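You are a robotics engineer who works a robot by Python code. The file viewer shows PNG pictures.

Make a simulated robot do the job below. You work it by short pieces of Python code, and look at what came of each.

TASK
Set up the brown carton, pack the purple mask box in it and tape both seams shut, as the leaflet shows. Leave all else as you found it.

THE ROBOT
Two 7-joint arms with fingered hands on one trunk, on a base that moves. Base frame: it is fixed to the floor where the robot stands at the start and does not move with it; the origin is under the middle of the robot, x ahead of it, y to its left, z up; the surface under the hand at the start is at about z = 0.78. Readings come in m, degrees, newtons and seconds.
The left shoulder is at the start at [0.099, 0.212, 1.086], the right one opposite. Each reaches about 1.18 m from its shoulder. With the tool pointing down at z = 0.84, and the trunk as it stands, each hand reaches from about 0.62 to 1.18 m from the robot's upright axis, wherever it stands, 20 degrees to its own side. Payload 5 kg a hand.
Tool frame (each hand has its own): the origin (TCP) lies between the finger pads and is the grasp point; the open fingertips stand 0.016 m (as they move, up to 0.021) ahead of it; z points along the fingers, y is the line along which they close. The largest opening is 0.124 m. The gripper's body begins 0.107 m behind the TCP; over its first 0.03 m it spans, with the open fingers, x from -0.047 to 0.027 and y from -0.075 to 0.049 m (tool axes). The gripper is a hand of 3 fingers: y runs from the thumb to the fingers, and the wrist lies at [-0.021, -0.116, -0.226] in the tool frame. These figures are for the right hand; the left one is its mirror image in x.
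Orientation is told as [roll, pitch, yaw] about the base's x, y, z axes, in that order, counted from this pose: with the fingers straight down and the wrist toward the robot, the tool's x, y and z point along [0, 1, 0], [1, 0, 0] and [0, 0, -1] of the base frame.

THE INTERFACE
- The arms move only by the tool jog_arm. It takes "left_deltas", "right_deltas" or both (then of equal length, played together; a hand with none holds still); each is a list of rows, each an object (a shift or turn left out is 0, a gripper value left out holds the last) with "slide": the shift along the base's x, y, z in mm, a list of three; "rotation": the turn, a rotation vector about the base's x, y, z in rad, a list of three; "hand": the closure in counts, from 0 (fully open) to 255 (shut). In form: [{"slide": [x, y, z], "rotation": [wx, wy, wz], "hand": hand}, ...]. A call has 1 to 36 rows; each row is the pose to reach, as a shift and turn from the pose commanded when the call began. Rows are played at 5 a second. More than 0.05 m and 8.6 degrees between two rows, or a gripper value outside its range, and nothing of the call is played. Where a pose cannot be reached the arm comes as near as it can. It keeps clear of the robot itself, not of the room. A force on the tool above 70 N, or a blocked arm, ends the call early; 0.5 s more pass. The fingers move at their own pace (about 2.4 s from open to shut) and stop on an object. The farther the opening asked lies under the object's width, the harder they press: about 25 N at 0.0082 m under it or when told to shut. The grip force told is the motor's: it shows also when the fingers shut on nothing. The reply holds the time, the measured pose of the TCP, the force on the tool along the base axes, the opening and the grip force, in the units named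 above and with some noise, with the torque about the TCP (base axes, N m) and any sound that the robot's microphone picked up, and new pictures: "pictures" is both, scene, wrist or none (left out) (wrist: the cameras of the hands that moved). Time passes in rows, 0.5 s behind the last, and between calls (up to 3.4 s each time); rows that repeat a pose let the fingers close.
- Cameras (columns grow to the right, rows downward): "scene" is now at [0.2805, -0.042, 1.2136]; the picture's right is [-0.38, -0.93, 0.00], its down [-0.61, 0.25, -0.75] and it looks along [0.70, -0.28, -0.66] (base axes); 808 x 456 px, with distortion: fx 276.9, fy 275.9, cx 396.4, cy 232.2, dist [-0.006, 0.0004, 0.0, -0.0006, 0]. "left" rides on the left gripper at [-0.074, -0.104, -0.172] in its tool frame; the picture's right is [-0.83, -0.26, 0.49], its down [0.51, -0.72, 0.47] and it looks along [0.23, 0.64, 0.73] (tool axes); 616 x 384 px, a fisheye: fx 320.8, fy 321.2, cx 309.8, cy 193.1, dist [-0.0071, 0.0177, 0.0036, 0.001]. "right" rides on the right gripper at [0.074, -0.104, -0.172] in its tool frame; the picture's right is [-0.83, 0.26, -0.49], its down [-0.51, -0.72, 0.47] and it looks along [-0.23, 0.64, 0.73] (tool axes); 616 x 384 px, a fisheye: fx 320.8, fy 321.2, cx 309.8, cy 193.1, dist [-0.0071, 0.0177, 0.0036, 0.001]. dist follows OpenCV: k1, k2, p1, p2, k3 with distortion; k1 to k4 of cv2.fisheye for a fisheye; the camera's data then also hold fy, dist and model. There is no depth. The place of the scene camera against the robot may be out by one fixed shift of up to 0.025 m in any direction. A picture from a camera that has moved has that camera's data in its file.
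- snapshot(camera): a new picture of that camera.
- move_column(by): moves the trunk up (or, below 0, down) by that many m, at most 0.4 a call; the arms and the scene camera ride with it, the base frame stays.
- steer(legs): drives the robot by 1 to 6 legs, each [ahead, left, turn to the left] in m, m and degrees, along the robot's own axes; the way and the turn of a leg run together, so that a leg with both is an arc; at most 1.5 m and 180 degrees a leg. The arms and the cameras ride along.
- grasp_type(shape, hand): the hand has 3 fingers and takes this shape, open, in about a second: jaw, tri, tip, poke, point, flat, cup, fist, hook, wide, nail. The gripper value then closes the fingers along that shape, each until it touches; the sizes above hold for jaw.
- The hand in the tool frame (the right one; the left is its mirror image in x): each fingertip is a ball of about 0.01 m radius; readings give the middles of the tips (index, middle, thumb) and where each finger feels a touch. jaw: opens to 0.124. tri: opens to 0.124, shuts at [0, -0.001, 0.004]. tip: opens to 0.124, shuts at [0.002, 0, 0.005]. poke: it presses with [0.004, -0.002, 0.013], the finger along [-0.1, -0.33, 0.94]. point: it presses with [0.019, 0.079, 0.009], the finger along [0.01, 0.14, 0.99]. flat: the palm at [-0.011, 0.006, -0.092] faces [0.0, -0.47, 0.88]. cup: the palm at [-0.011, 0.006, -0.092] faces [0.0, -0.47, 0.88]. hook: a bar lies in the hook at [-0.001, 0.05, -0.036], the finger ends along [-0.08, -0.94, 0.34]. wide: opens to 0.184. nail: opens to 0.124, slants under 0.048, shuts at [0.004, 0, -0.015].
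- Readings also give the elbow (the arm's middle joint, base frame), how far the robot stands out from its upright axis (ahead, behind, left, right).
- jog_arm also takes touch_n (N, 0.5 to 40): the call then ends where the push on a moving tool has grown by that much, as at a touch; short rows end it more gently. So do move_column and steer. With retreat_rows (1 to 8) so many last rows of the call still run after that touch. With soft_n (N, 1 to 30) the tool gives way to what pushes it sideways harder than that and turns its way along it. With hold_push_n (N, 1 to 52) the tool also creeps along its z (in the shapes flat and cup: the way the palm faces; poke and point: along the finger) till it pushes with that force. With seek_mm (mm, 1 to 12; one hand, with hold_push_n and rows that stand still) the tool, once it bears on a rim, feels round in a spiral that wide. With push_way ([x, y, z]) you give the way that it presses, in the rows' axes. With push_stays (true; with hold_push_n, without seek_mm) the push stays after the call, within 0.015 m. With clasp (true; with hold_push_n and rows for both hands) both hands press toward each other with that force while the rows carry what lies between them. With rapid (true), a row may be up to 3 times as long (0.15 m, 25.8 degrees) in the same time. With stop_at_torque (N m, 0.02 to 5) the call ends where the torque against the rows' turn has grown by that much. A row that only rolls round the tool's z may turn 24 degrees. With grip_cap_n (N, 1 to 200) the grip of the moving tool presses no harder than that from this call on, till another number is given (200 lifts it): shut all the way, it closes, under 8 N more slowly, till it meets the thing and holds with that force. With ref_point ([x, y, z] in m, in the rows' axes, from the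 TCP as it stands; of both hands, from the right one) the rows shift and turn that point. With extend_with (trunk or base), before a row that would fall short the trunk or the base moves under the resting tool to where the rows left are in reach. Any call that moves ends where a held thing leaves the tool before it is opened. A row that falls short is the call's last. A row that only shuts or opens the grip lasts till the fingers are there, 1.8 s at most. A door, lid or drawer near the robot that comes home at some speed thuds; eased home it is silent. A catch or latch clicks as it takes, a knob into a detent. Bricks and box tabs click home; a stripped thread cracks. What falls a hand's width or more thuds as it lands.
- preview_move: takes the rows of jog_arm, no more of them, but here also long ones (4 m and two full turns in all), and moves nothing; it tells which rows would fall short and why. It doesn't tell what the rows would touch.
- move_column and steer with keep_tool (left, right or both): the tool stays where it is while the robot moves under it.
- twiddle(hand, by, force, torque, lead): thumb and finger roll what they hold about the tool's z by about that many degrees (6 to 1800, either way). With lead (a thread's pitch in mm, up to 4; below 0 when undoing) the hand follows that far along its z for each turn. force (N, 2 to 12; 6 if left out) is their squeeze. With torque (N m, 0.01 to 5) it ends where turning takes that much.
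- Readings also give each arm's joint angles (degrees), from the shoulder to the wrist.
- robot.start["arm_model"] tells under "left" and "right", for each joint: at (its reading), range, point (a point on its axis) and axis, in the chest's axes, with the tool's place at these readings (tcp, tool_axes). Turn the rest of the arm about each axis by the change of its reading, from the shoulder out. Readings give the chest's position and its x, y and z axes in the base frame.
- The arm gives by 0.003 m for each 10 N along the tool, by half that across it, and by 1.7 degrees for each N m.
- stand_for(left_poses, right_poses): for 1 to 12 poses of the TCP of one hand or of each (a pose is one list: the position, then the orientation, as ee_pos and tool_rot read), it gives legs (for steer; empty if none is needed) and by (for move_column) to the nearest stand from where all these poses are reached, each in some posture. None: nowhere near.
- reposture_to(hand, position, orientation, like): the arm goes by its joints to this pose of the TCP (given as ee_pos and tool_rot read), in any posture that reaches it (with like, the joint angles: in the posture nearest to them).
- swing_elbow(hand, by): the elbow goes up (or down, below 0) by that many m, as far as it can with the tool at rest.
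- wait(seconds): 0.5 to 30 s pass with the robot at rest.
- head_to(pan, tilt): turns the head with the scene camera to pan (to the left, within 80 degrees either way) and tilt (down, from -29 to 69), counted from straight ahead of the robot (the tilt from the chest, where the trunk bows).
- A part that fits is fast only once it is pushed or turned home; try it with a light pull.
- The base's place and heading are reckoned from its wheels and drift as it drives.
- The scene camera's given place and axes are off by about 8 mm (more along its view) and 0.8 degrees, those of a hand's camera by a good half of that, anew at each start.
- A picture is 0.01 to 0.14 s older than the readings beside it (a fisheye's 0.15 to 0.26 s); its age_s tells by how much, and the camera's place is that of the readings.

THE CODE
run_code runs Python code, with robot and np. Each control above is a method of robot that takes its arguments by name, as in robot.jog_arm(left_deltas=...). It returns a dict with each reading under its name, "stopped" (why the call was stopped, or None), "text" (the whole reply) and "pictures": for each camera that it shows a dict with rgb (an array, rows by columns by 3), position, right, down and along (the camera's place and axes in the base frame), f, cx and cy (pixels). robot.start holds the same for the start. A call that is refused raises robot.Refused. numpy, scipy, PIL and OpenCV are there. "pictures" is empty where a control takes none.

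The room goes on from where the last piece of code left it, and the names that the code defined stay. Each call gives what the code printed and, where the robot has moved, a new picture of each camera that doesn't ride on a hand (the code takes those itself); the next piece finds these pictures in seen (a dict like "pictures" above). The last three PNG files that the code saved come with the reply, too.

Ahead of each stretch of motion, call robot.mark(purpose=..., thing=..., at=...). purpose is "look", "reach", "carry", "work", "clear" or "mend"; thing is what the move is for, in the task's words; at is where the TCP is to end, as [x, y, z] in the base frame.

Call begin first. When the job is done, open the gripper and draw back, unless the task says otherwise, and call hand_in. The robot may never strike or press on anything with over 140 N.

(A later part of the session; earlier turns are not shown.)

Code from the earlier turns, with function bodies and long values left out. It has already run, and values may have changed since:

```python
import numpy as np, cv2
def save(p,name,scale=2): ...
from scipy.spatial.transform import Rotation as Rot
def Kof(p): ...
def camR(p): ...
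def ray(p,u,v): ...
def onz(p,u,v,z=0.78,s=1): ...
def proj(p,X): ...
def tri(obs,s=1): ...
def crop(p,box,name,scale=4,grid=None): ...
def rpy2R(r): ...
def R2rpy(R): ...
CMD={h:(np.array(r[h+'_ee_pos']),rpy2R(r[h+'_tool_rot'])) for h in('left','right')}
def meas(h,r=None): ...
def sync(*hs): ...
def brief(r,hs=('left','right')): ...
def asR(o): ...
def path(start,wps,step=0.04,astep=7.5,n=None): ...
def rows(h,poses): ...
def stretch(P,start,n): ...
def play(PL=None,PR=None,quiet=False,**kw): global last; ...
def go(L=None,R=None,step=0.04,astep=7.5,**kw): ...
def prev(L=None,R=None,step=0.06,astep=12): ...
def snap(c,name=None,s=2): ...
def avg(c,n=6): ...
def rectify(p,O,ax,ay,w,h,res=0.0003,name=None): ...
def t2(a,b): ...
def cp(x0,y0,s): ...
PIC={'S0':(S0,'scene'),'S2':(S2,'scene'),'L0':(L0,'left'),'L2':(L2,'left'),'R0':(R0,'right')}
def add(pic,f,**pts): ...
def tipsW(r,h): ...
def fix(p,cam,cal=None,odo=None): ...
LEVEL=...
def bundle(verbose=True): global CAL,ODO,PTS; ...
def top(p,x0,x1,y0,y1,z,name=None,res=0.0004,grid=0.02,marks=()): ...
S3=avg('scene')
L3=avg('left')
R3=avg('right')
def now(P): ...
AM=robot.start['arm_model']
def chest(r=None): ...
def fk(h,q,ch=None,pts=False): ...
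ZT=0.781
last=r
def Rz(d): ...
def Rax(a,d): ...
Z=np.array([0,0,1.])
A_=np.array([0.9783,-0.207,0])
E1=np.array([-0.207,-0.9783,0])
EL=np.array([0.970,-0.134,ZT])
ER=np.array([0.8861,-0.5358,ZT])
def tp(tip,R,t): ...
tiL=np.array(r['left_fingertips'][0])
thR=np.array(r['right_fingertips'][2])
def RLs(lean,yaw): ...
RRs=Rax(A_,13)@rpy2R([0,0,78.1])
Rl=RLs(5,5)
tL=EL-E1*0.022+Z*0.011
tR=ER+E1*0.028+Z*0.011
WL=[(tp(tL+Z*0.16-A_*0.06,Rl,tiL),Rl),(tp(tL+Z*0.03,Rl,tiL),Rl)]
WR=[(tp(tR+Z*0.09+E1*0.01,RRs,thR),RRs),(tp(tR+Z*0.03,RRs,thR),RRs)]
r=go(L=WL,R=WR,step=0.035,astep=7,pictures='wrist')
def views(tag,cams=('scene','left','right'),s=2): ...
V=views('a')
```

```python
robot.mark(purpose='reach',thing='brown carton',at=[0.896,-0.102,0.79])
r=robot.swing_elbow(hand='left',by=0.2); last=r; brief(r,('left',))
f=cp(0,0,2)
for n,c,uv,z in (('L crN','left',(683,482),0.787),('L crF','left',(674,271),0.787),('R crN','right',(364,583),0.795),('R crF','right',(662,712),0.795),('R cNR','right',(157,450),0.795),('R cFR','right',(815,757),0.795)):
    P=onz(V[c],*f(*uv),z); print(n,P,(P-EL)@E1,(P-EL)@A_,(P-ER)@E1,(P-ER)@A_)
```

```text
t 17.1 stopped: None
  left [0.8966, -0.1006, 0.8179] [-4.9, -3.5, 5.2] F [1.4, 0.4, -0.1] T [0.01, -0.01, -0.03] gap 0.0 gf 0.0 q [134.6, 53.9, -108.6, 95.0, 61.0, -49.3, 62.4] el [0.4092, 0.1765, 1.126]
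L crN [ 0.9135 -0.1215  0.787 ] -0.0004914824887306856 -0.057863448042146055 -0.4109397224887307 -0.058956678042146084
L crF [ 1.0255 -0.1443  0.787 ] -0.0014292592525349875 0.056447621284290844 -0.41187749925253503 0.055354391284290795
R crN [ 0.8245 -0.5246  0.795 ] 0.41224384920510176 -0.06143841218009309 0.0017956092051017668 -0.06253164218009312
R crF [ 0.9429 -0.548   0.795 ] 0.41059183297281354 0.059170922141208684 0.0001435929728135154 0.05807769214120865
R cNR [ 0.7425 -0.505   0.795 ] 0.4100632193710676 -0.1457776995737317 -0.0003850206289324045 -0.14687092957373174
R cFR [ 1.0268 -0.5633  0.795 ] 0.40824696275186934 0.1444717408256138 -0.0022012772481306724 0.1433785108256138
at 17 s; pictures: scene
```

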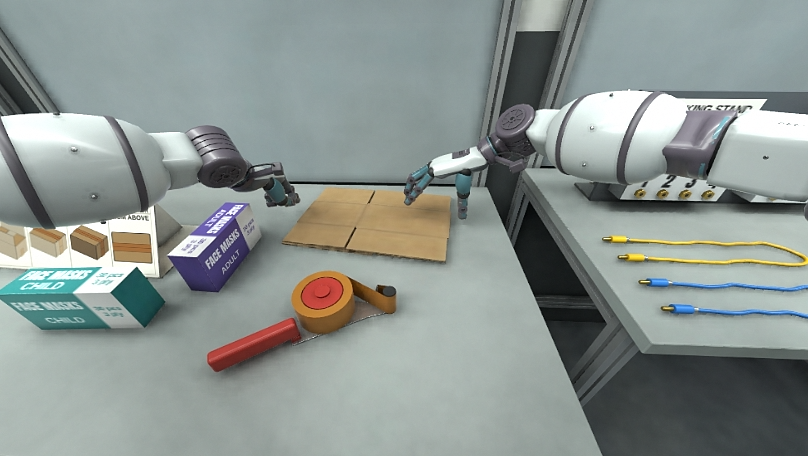

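```python
def tipL(): p,R=meas('left'); return p+R@np.array(last['left_fingertips'][0])
def thumbR(): p,R=meas('right'); return p+R@np.array(last['right_fingertips'][2])
tL=EL-E1*0.017+Z*0.006; tR=ER+E1*0.022+Z*0.009
r=go(L=[(tp(tL+Z*0.01,Rl,tiL),Rl,None,3),(tp(tL,Rl,tiL),Rl,None,5)],R=[(tp(tR+Z*0.008,RRs,thR),RRs,None,3),(tp(tR,RRs,thR),RRs,None,5)],touch_n=3)
print(tipL(),thumbR())
```

```text
t 19.6 stopped: None
  left [0.8955, -0.1062, 0.7846] [-5.0, -3.8, 5.2] F [-0.2, 0.6, 1.2] T [0.0, -0.06, 0.0] gap 0.0 gf 0.0 q [132.0, 53.2, -109.2, 94.8, 57.4, -47.3, 65.3] el [0.4179, 0.1764, 1.1094]
  right [0.8971, -0.4892, 0.8091] [0.0, -12.9, 77.8] F [-0.4, 1.0, 0.6] T [-0.06, 0.03, -0.02] gap 0.1237 gf 0.1 q [-51.8, 144.0, 74.9, 70.9, 142.6, -47.6, -67.3] el [0.5051, -0.8641, 1.0917]
  > left_touch: [[-0.0171, 0.0752, 0.0111], -, -]
  > right_touch: [-, -, [0.0002, -0.0742, 0.0121]]
  > left joints allow a turn about the tool's z of: [190.0, -140.0]
  > right joints allow a turn about the tool's z of: [40.0, -10.0]
[ 0.9727 -0.1182  0.7896] [ 0.8831 -0.558   0.7914]
at 20 s; pictures: scene
```

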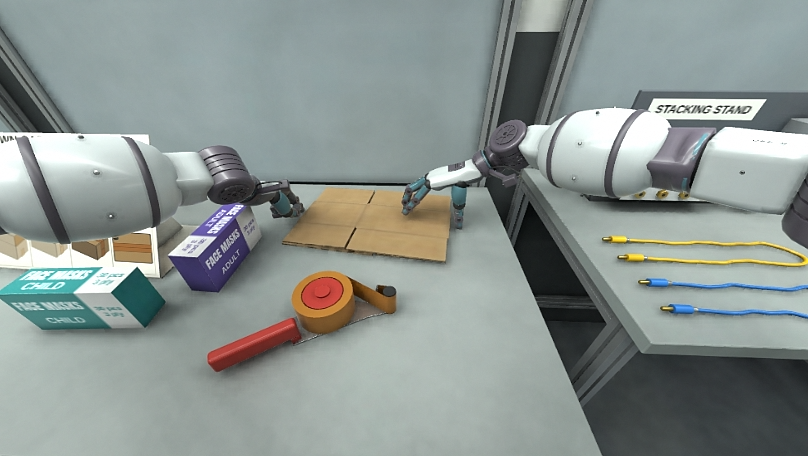

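```python
ZT=0.780
robot.mark(purpose='work',thing='brown carton',at=[0.90,-0.48,0.81])
tL0=np.r_[tL[:2],0.7905]; tR0=np.r_[tR[:2],0.7925]
r=go(L=[(tp(tL0+E1*0.008,Rl,tiL),Rl,None,2),(tp(tL0+E1*0.018,Rl,tiL),Rl,None,8)],R=[(tp(tR0-E1*0.005,RRs,thR),RRs,None,2),(tp(tR0-E1*0.007,RRs,thR),RRs,None,8)],touch_n=3)
print(tipL(),thumbR(),(thumbR()-tipL())@E1)
V=views('a',('left','right'))
```

```text
t 22.5 stopped: None
  left [0.8909, -0.1244, 0.7872] [-4.9, -3.5, 5.3] F [-0.4, 1.2, 1.6] T [-0.05, -0.13, 0.1] gap 0.0 gf 0.1 q [131.8, 52.3, -108.5, 95.9, 56.6, -49.1, 67.2] el [0.4246, 0.172, 1.1081]
  right [0.8987, -0.4831, 0.8099] [0.1, -12.9, 77.8] F [-0.1, -0.2, -0.6] T [0.01, -0.03, 0.0] gap 0.124 gf 0.0 q [-51.7, 144.5, 74.8, 70.9, 142.5, -47.3, -66.8] el [0.5075, -0.8604, 1.0935]
  > left_touch: [[-0.0238, 0.0761, 0.007], -, -]
  > right_touch: [-, -, [-0.0003, -0.0621, 0.0028]]
  > left joints allow a turn about the tool's z of: [190.0, -140.0]
  > right joints allow a turn about the tool's z of: [40.0, -10.0]
[ 0.971  -0.1359  0.7936] [ 0.8846 -0.5522  0.7915] 0.42520627851632414
at 23 s; pictures: scene, l_a.png, r_a.png
```

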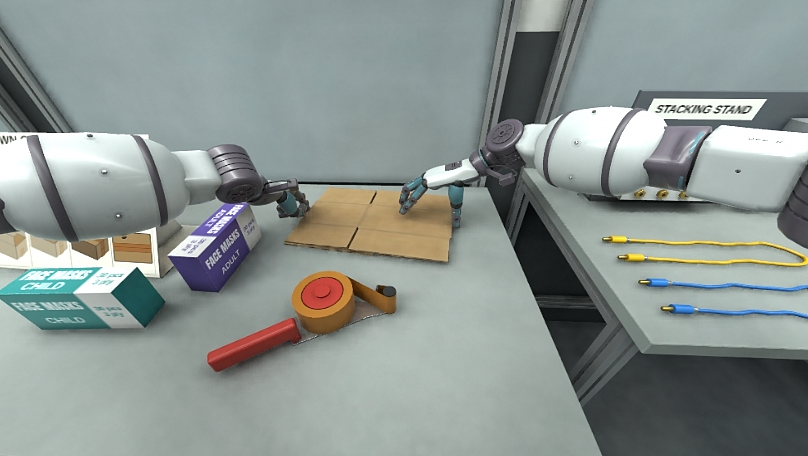

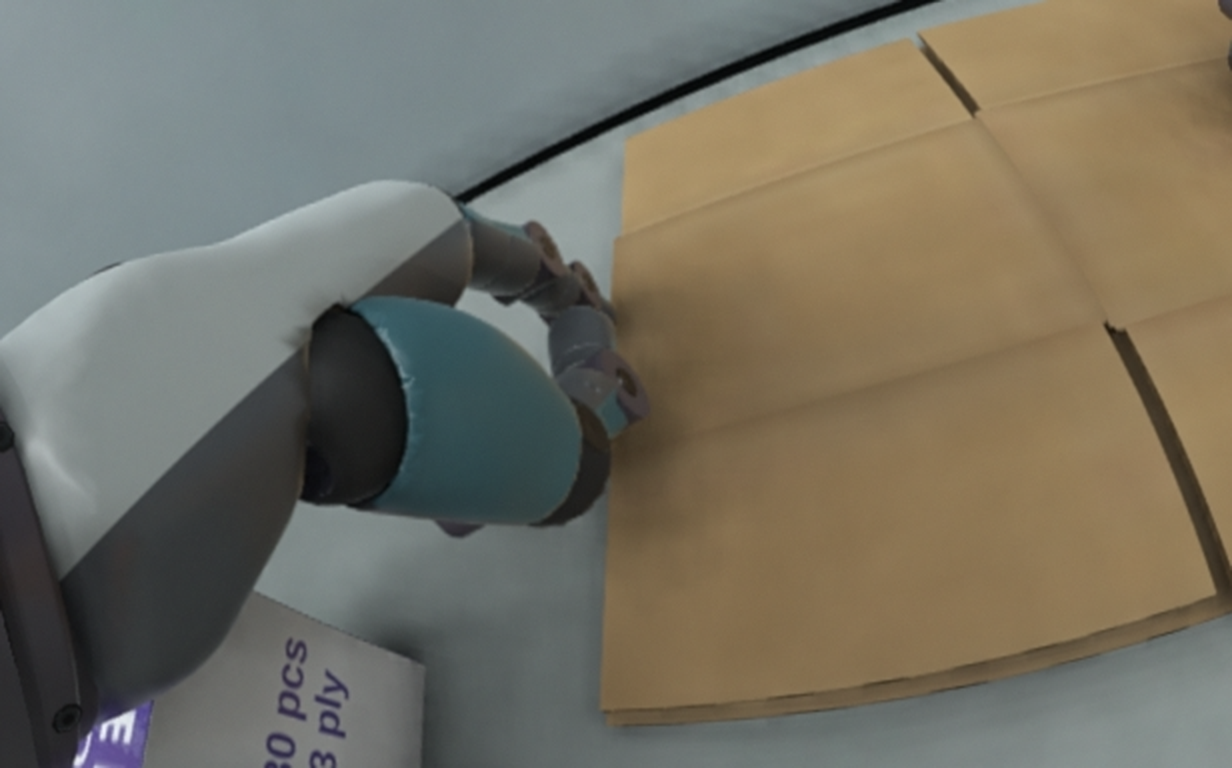

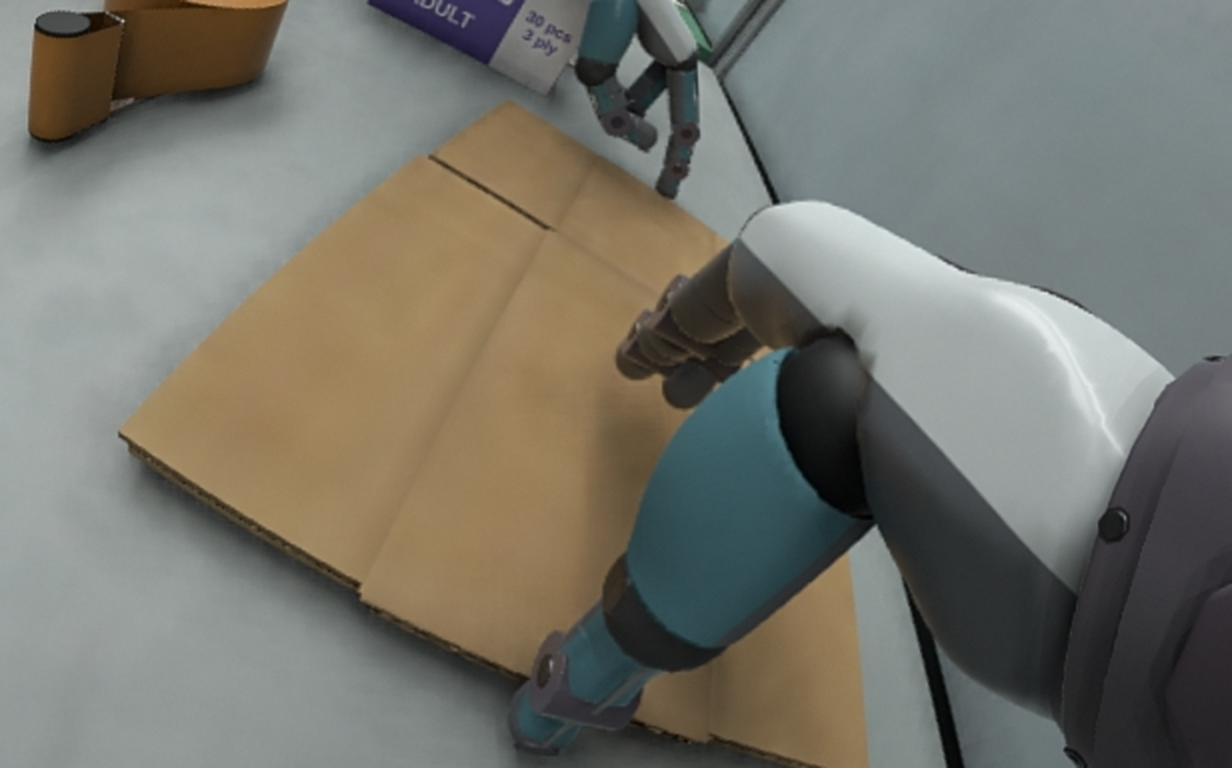

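```python
print(last['left_fingertips'],last['right_fingertips'])
crop(V['right'],(270,0,380,120),'k1.png',8)
crop(snap('scene'),(260,160,480,270),'k2.png',6)
```

```text
[[-0.0189, 0.0789, 0.0], [0.014, -0.0076, -0.0686], [-0.0219, 0.0369, -0.0313]] [[0.0086, 0.0711, 0.0042], [-0.0157, 0.0714, 0.0053], [-0.0008, -0.0729, 0.0022]]
at 23 s; pictures: k1.png, k2.png
```

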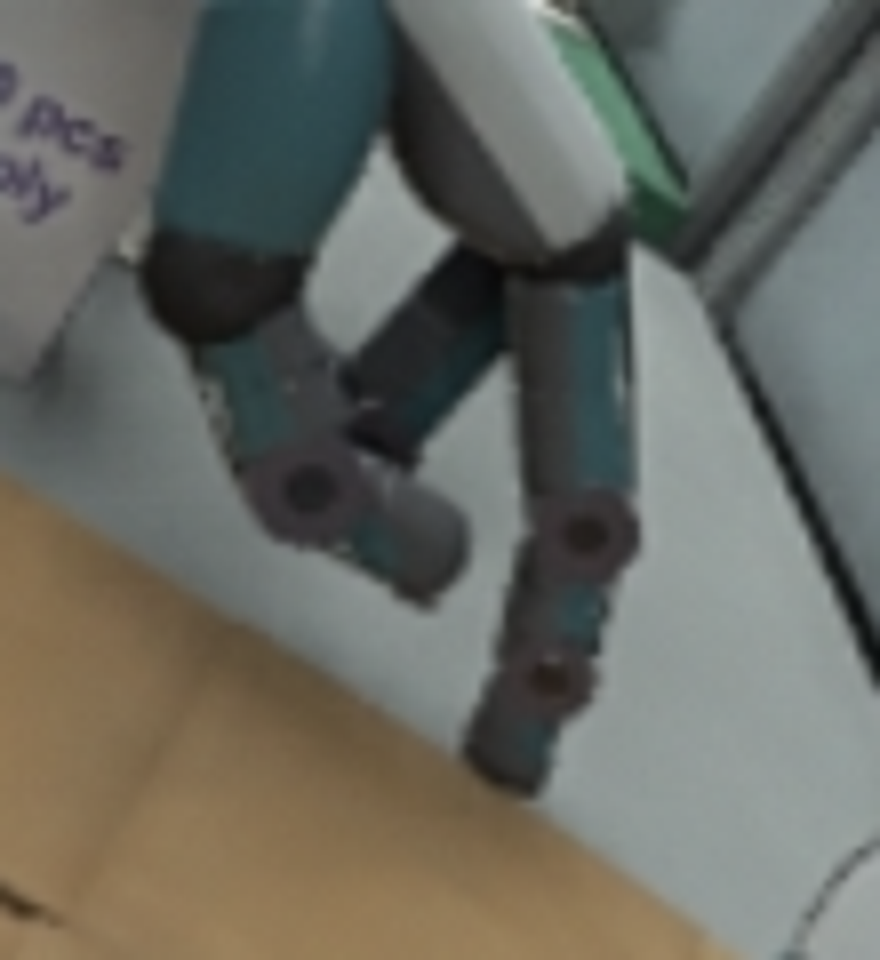

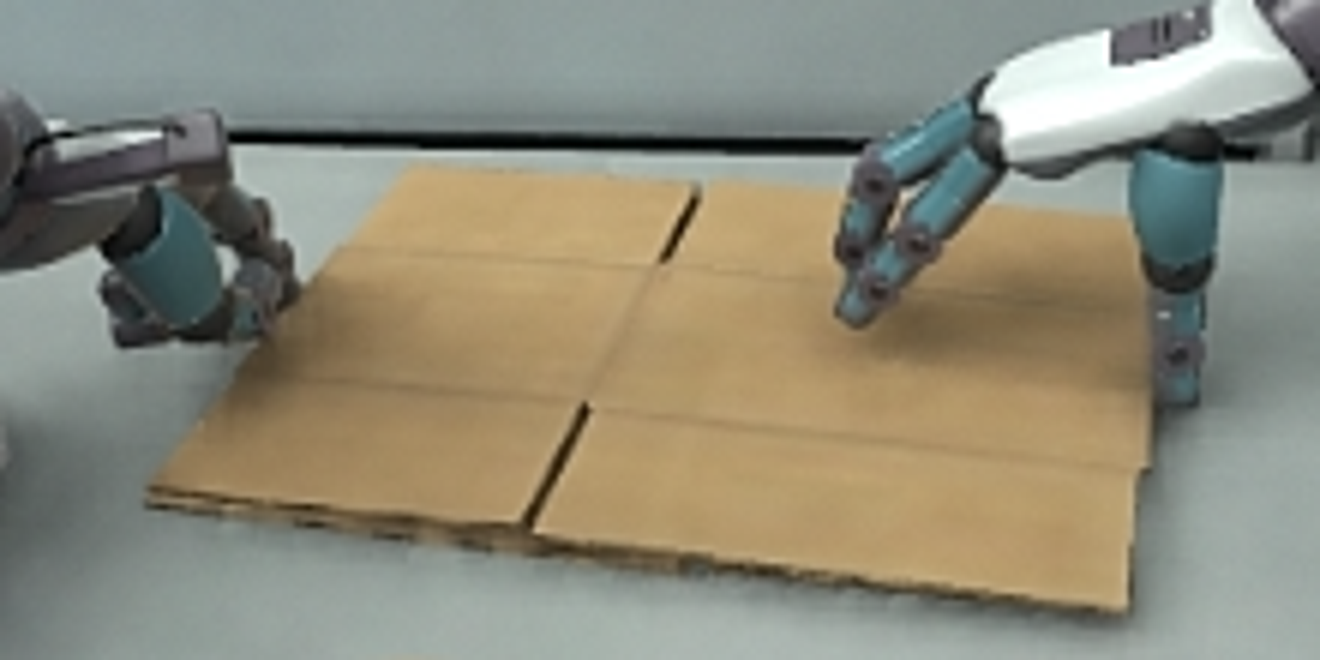

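```python
tL1=tL0+E1*0.018-Z*0.002; tR1=tR0-E1*0.007
Wd=0.167
def openpose(th,pre=0.004):
    s=np.clip((th-3)/60,0,1)
    Rl_=RLs(5+20*s,5-12*s)
    dl=Wd*(np.cos(np.radians(3))-np.cos(np.radians(th))); dz=Wd*(np.sin(np.radians(th))-np.sin(np.radians(3)))
    return (tp(tL1+E1*dl,Rl_,tiL),Rl_,None),(tp(tR1-E1*pre+Z*dz,RRs,thR),RRs,None)
seq=[openpose(3,0.0015),openpose(3.5,0.003),openpose(5,0.004)]+[openpose(t) for t in (7,9.5,12,15,18,21,25)]
r=play([s[0] for s in seq],[s[1] for s in seq],touch_n=15)
print(tipL(),thumbR(),last['left_fingertips'])
V=views('a',('left',)); crop(snap('scene'),(260,140,480,270),'k2.png',6)
```

```text
t 25.9 stopped: None
  left [0.8894, -0.1291, 0.7859] [-11.9, -2.5, 3.0] F [0.7, 8.4, 2.5] T [-0.06, -0.12, 0.79] gap 0.0 gf 0.0 q [131.1, 54.0, -108.1, 94.5, 63.8, -41.9, 62.3] el [0.4119, 0.1783, 1.1027]
  right [0.8986, -0.4805, 0.8726] [0.0, -12.6, 77.8] F [-1.0, -8.1, 0.8] T [-0.25, 0.03, -0.02] gap 0.1182 gf 0.0 q [-46.8, 144.3, 74.9, 72.0, 142.0, -49.9, -62.5] el [0.5022, -0.8638, 1.1301]
  > left_touch: [[-0.0226, 0.0811, 0.0067], -, -]
  > right_touch: [-, -, [-0.0003, -0.0677, 0.0054]]
  > left joints allow a turn about the tool's z of: [20.0, -150.0]
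  > right joints allow a turn about the tool's z of: [40.0, -10.0]
[ 0.9687 -0.1424  0.793 ] [ 0.8837 -0.5515  0.8552] [[-0.0178, 0.0787, 0.0], [0.014, -0.0076, -0.0686], [-0.0219, 0.0369, -0.0313]]
at 26 s; pictures: scene, l_a.png, k2.png
```

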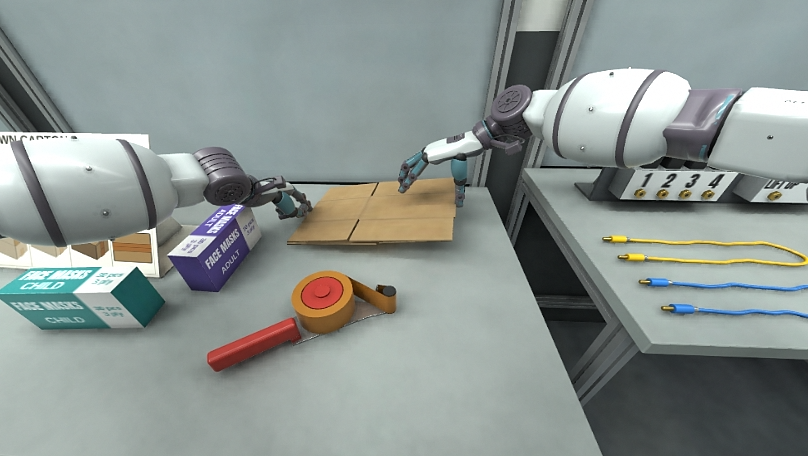

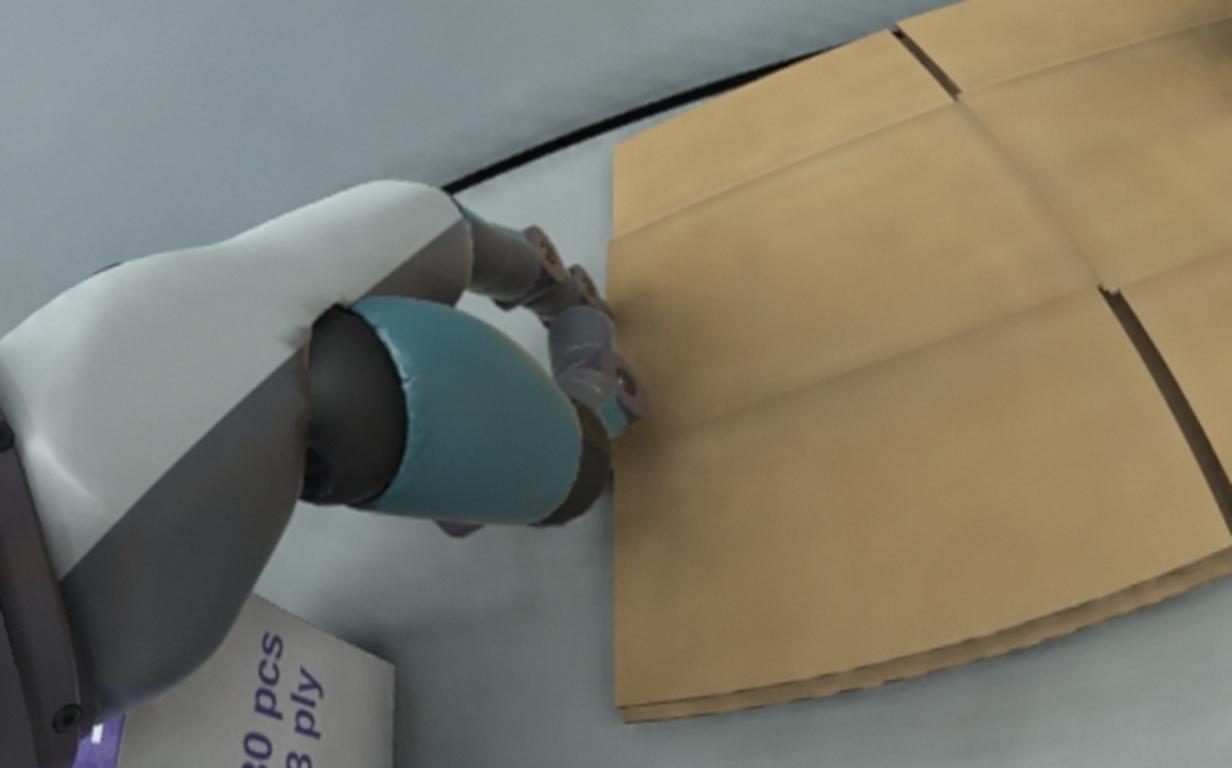

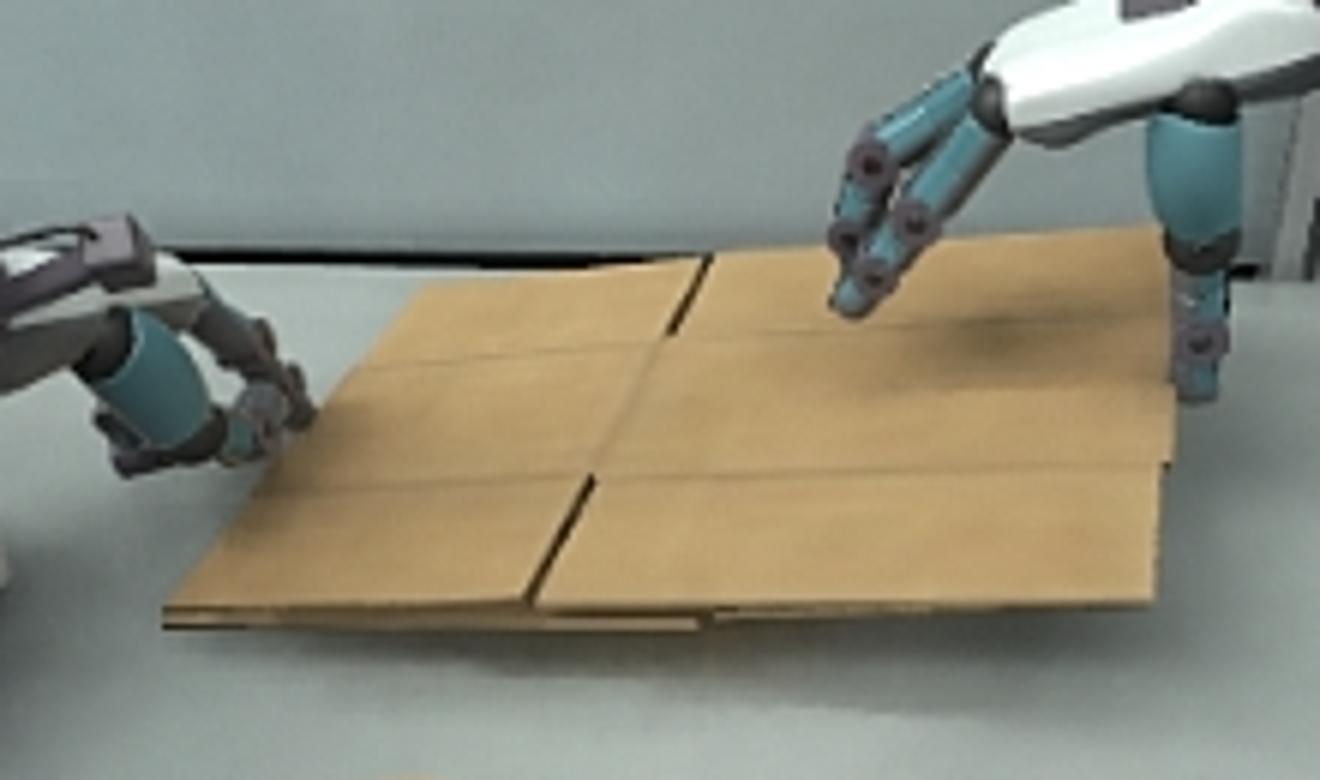

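```python
tL1=tL1-Z*0.0025
seq=[openpose(t,p) for t,p in ((25.5,0.005),(26.5,0.006),(27.5,0.007),(28.5,0.008),(29.5,0.009),(31,0.01),(32.5,0.01),(34,0.01))]
r=play([s[0] for s in seq],[s[1] for s in seq],touch_n=12)
print(tipL(),thumbR(),last['left_fingertips'],last['right_fingertips'])
V=views('a',('left',)); crop(snap('scene'),(260,140,480,270),'k2.png',6)
```

```text
t 28.1 stopped: None
  left [0.8883, -0.1352, 0.7835] [-14.9, -2.6, 2.8] F [4.0, 18.9, 2.5] T [-0.12, -0.15, 1.67] gap 0.0 gf 0.1 q [129.8, 54.6, -107.2, 94.3, 65.4, -39.3, 61.8] el [0.4092, 0.1797, 1.0953]
  right [0.8995, -0.479, 0.8968] [0.0, -12.0, 77.8] F [-4.0, -16.2, 4.2] T [-0.49, 0.17, 0.0] gap 0.1227 gf 0.0 q [-45.0, 144.7, 74.7, 71.6, 141.8, -51.2, -60.8] el [0.5066, -0.8625, 1.142]
  > left_touch: [[-0.0231, 0.0846, 0.0062], -, -]
  > right_touch: [-, -, [-0.0005, -0.0674, 0.0034]]
  > left joints allow a turn about the tool's z of: [20.0, -150.0]
  > right joints allow a turn about the tool's z of: [40.0, -10.0]
[ 0.968  -0.1476  0.7921] [ 0.8841 -0.5509  0.8809] [[-0.017, 0.0793, -0.0007], [0.014, -0.0076, -0.0686], [-0.0219, 0.0369, -0.0313]] [[0.0086, 0.0711, 0.0042], [-0.0157, 0.0714, 0.0053], [-0.0001, -0.0752, 0.0003]]
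at 28 s; pictures: scene, l_a.png, k2.png
```

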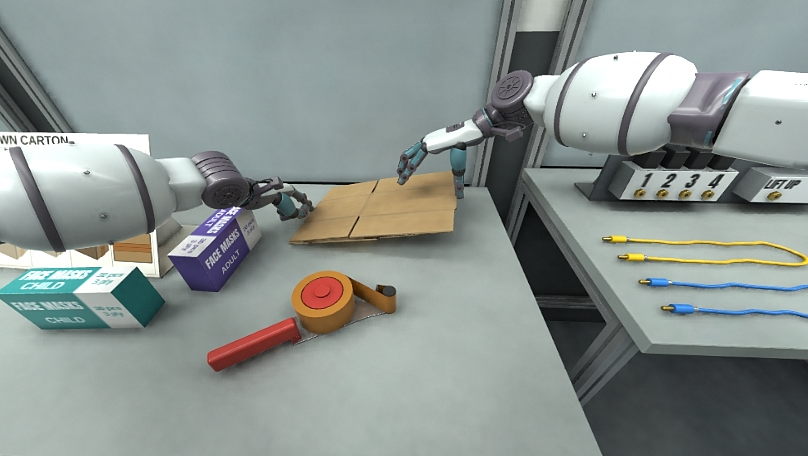

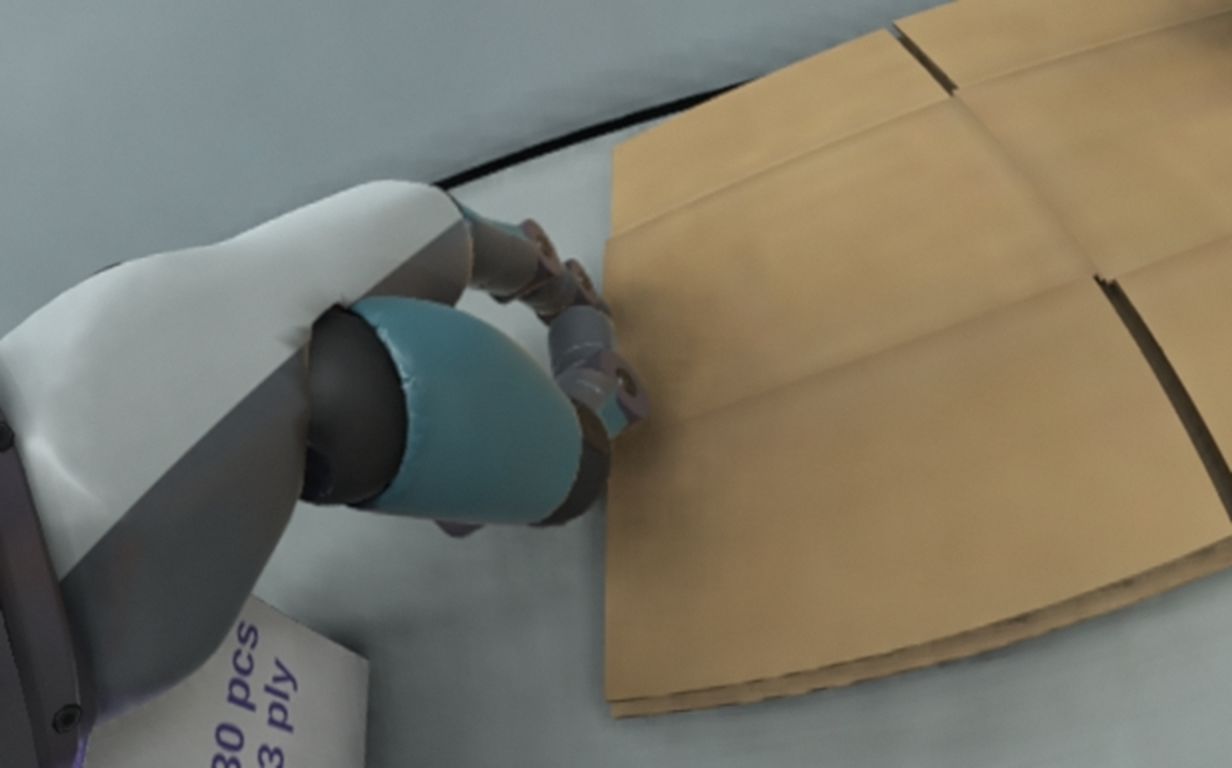

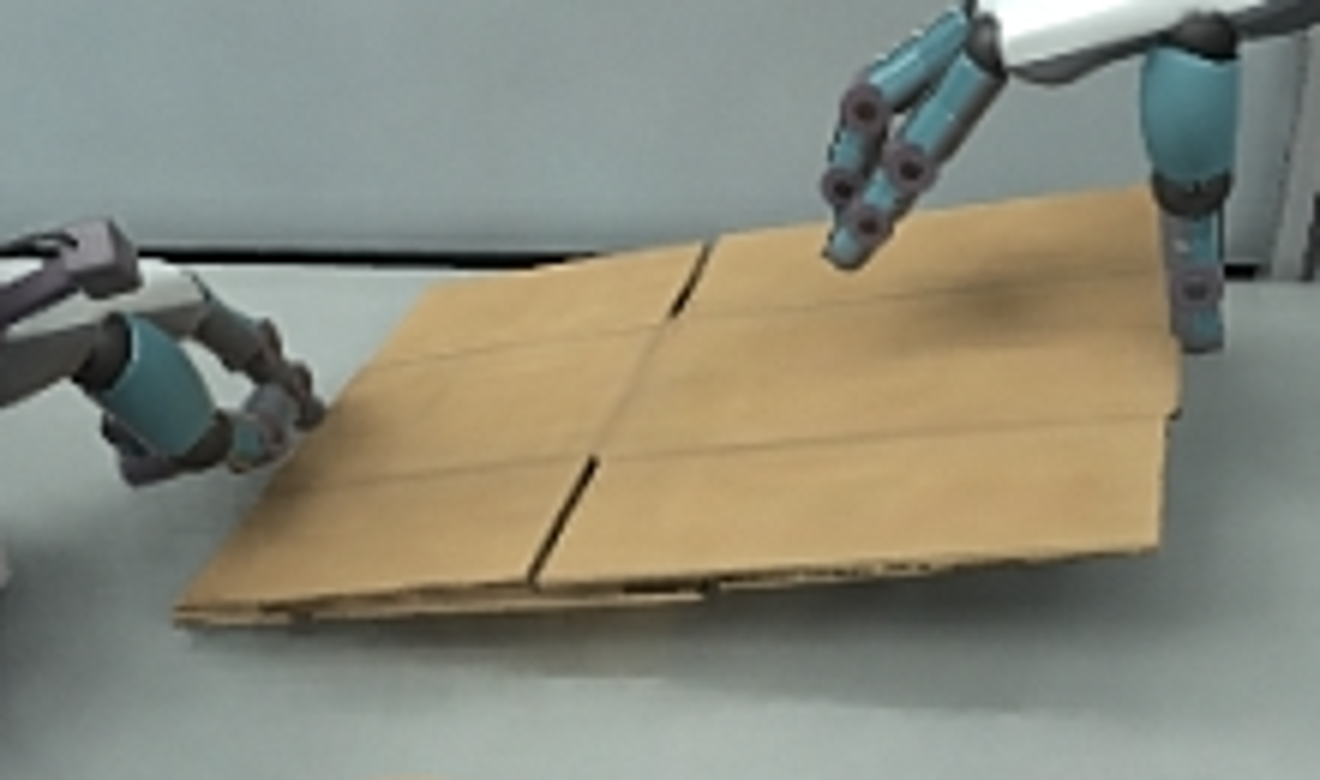

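```python
Sa=avg('scene'); La=avg('left'); Ra=avg('right')
crop(Sa,(280,165,470,255),'k1.png',8,10); crop(La,(290,0,616,384),'k2.png',3.5,20); save(Ra,'k3.png',2.5)
```

```text
at 28 s; pictures: k1.png, k2.png, k3.png
```

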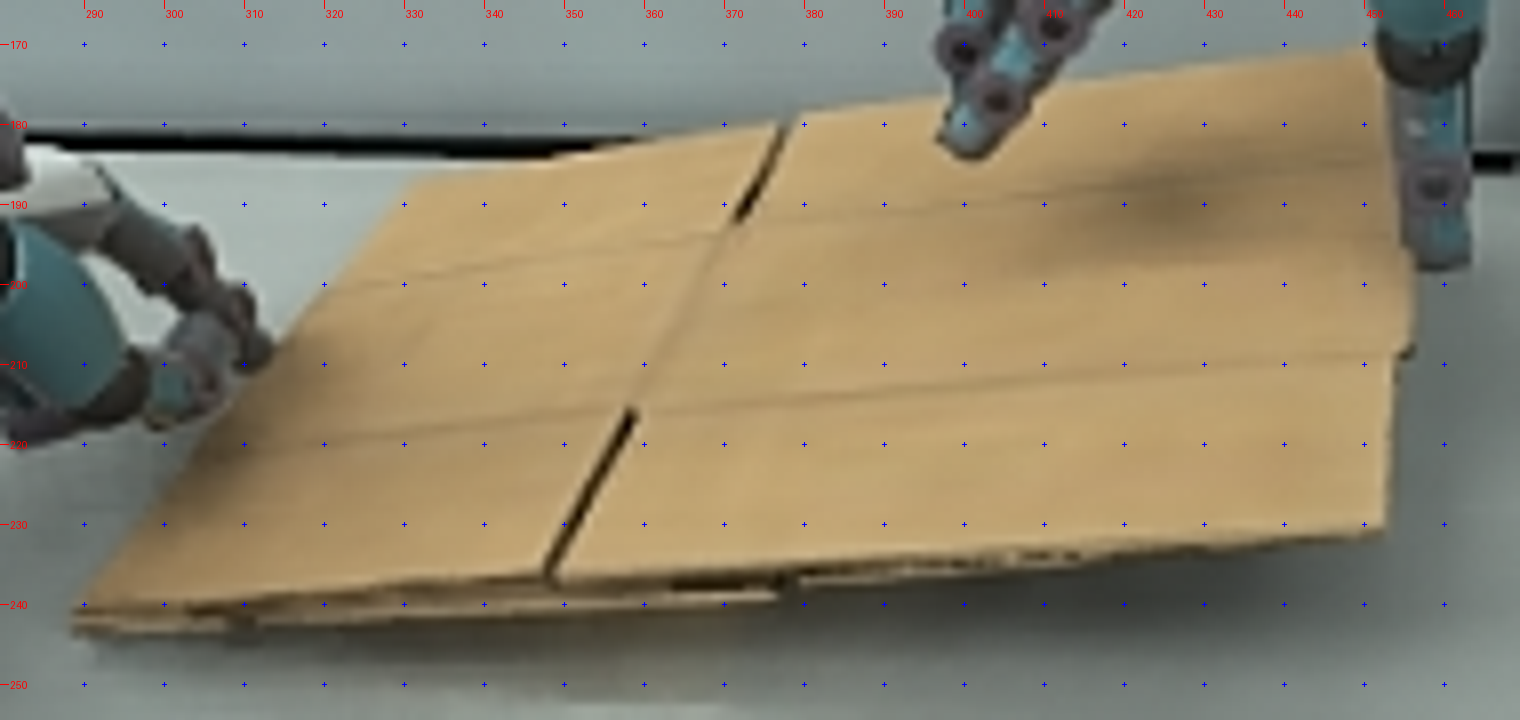

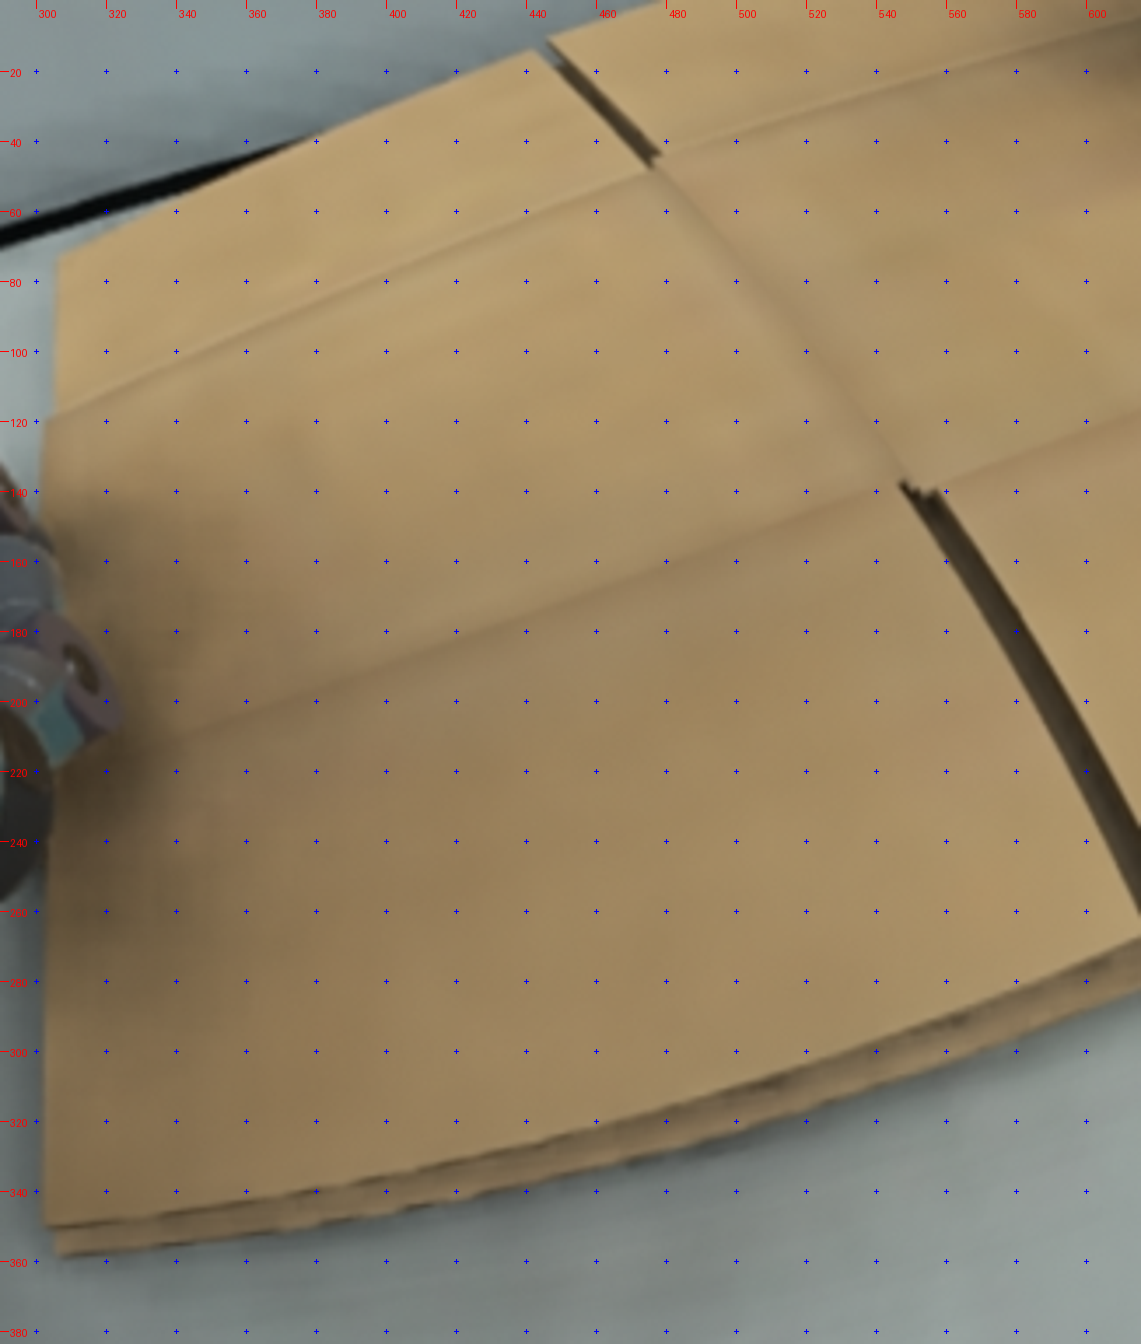

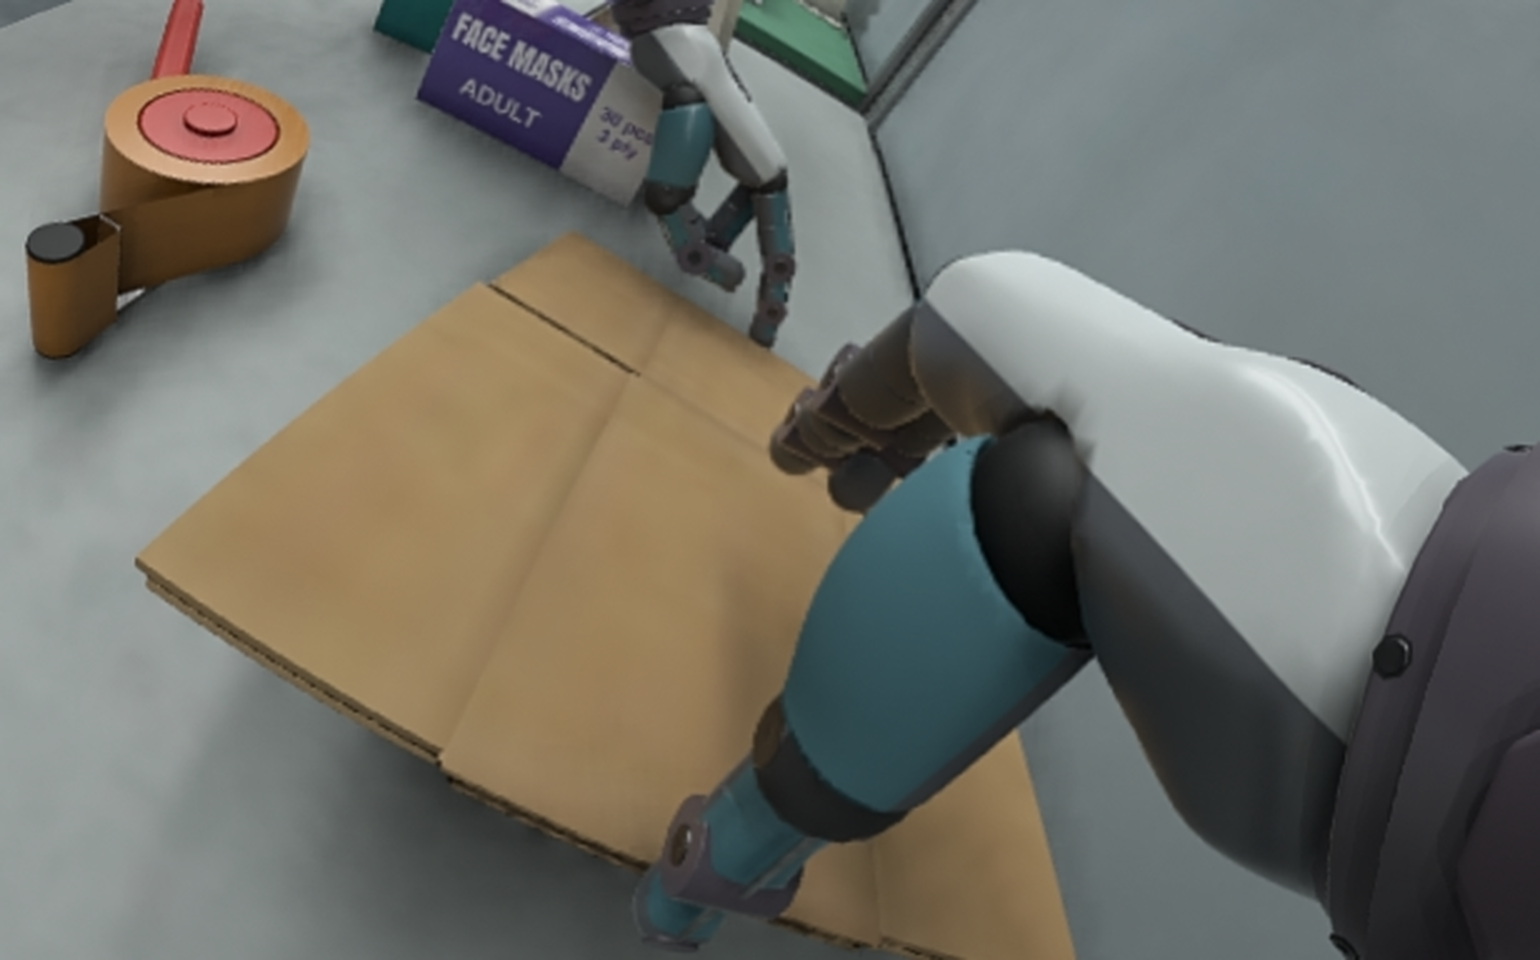

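```python
from scipy.ndimage import map_coordinates,gaussian_filter
def trace(p,a,b,w=3,n=25,mode='dark',lo=0.1,hi=0.9):
    g=p['rgb'].astype(float).mean(2); a=np.array(a);b=np.array(b)
    ra,rb=ray(p,*a),ray(p,*b); out=[]
    for s in np.linspace(lo,hi,n):
        c=proj(p,p['position']+ra*(1-s)+rb*s)[0]; c2=proj(p,p['position']+ra*(1-s-.01)+rb*(s+.01))[0]; d=(c2-c)/np.linalg.norm(c2-c); nn=np.array([-d[1],d[0]])
        t=np.arange(-w-2,w+2.01,0.1); pr=np.mean([map_coordinates(g,(c[1]+nn[1]*t+d[1]*k,c[0]+nn[0]*t+d[0]*k),order=3) for k in np.linspace(-2,2,5)],0)
        pr=gaussian_filter(pr,5)
        if mode=='dark': sc=pr-np.polyval(np.polyfit(t,pr,1),t)
        else: sc=-np.abs(np.gradient(pr))
        i=20+np.argmin(sc[20:-20]); out.append(ray(p,*(c+nn*t[i])))
    out=np.array(out)
    for _ in range(2):
        nrm=np.linalg.svd(out)[2][2]; e=np.abs(out@nrm); out=out[e<=max(np.percentile(e,75),1e-4)]
    return np.linalg.svd(out)[2][2]
def slope(nrm,ax):
    d=np.cross(nrm,ax); d*=np.sign(d@E1); return np.degrees(np.arcsin(d[2]/np.linalg.norm(d)))
Sac=fix(Sa,'scene'); S3c=fix(S3,'scene'); Lac=fix(La,'left'); Rac=fix(Ra,'right')
f=cp(270,170,6)
print('before',[round(slope(trace(S3c,f(*a),f(*b),2),A_),2) for a,b in (((163,310),(512,341)),((512,343),(1075,406)),((265,184),(590,203)),((592,203),(1087,251)))])
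f=cp(280,165,8)
print('now',[round(slope(trace(Sac,f(*a),f(*b),2),A_),2) for a,b in (((235,448),(635,408)),((635,410),(1410,352)),((340,290),(738,228)),((738,226),(1390,158)))])
f=cp(290,0,3.5)
print('now L',[round(slope(trace(Lac,f(*a),f(*b),4),A_),2) for a,b in (((130,755),(900,488)),((930,495),(1138,412)),((48,420),(650,168)),((660,160),(1138,18)))])
f=cp(0,0,2.5)
print('now R',[round(slope(trace(Rac,f(*a),f(*b),4),A_),2) for a,b in (((668,305),(637,372)),((630,380),(440,758)))])
```

```text
before [np.float64(1.63), np.float64(0.2), np.float64(2.04), np.float64(0.1)]
now [np.float64(14.52), np.float64(12.31), np.float64(14.69), np.float64(12.69)]
now L [np.float64(13.93), np.float64(12.72), np.float64(14.31), np.float64(12.09)]
now R [np.float64(15.96), np.float64(8.86)]
at 28 s; pictures: none, as the robot has not moved
```

```python
pL,RL_=meas('left'); pR,RR_=meas('right')
cL=pL+RL_@np.array(last['left_touch'][0]); cR=pR+RR_@np.array(last['right_touch'][2]); print(cL,cR,np.linalg.norm(cL-cR))
f=cp(280,165,8); g=cp(0,0,2.5); l=cp(290,0,3.5)
P1=tri([(Sac,*f(1412,350)),(Rac,*g(440,764))]); print('crease near right',P1)
P2=tri([(Sac,*f(1386,526)),(Rac,*g(135,563))]); print('near right corner',P2)
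P3=tri([(Sac,*f(633,408)),(Rac,*g(638,374)),(Lac,*l(920,490))]); print('sN',P3)
P4=tri([(Sac,*f(72,608)),(Rac,*g(570,233)),(Lac,*l(44,1224))]); print('cNL',P4)
print('ray at thumb',onz(Rac,*g(440,764),P1[0][2]))
R2=Rax(A_,27)@rpy2R([0,0,78.1]); print(CMD['right'][0]+CMD['right'][1]@thR)
_=prev(R=[(tp(CMD['right'][0]+CMD['right'][1]@thR,R2,thR),R2)])
```

```text
[ 0.9739 -0.155   0.7873] [ 0.8862 -0.5429  0.8795] 0.4082206271775185
crease near right (array([ 0.8228, -0.5304,  0.881 ]), [0.0005, 0.0005])
near right corner (array([ 0.7399, -0.5091,  0.8803]), [0.0001, 0.0001])
sN (array([ 0.8733, -0.2987,  0.83  ]), [0.0006, 0.0024, 0.0027])
cNL (array([ 0.8259, -0.1251,  0.7893]), [0.0009, 0.0008, 0.0009])
ray at thumb [ 0.823 -0.53   0.881]
[ 0.8851 -0.5407  0.8771]
every row is in reach
right fingertips at the last pose, as now bent (base frame): [[0.903, -0.413, 0.94], [0.928, -0.417, 0.94], [0.885, -0.544, 0.877]]
at 28 s; pictures: scene
```

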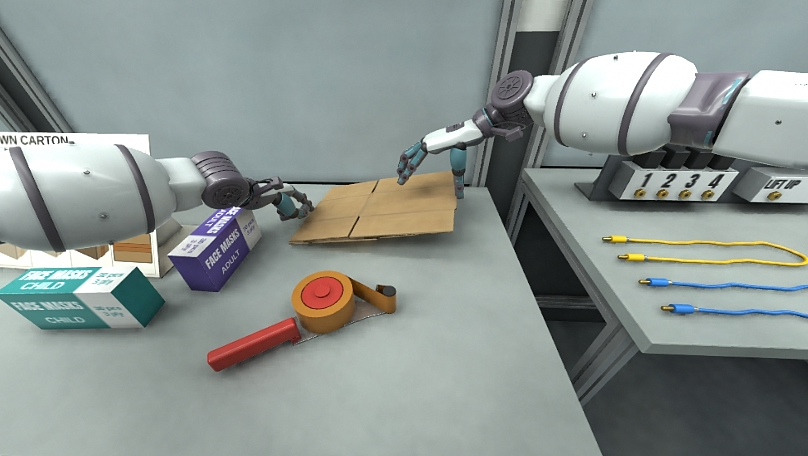

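```python
c0=CMD['right'][0]+CMD['right'][1]@thR
PR=[]
for i in range(1,9):
    s=i/8; R2=Rax(A_,13+20*s)@rpy2R([0,0,78.1]); PR.append((tp(c0+(Z*0.006-E1*0.002)*s,R2,thR),R2,None))
r=play(None,PR,touch_n=12); brief(r,('left',))
print(tipL(),thumbR())
crop(snap('scene'),(260,120,480,270),'k2.png',6)
```

```text
t 30.3 stopped: None
  right [0.8987, -0.4834, 0.926] [-0.2, -32.0, 78.1] F [-1.6, -9.0, 3.7] T [-0.59, 0.1, 0.02] gap 0.1201 gf 0.1 q [-55.4, 138.4, 88.6, 73.4, 153.8, -48.8, -74.4] el [0.4794, -0.9044, 1.0784]
  > left_touch: [[-0.028, 0.0783, 0.0072], -, -]
  > right_touch: [-, -, [-0.0005, -0.0676, 0.0083]]
  > right joints allow a turn about the tool's z of: [60.0, -30.0]
t 30.3 stopped: None
  left [0.8898, -0.1386, 0.7819] [-15.1, -2.4, 1.6] F [0.7, 10.7, 3.1] T [-0.1, -0.25, 0.93] gap 0.1189 gf 0.1 q [129.8, 54.4, -107.2, 94.0, 66.9, -38.8, 60.0] el [0.4082, 0.1792, 1.0984]
  > left_touch: [[-0.028, 0.0783, 0.0072], -, -]
  > right_touch: [-, -, [-0.0005, -0.0676, 0.0083]]
  > right joints allow a turn about the tool's z of: [60.0, -30.0]
[ 0.9636 -0.1578  0.7904] [ 0.8863 -0.5403  0.8861]
at 30 s; pictures: scene, k2.png
```

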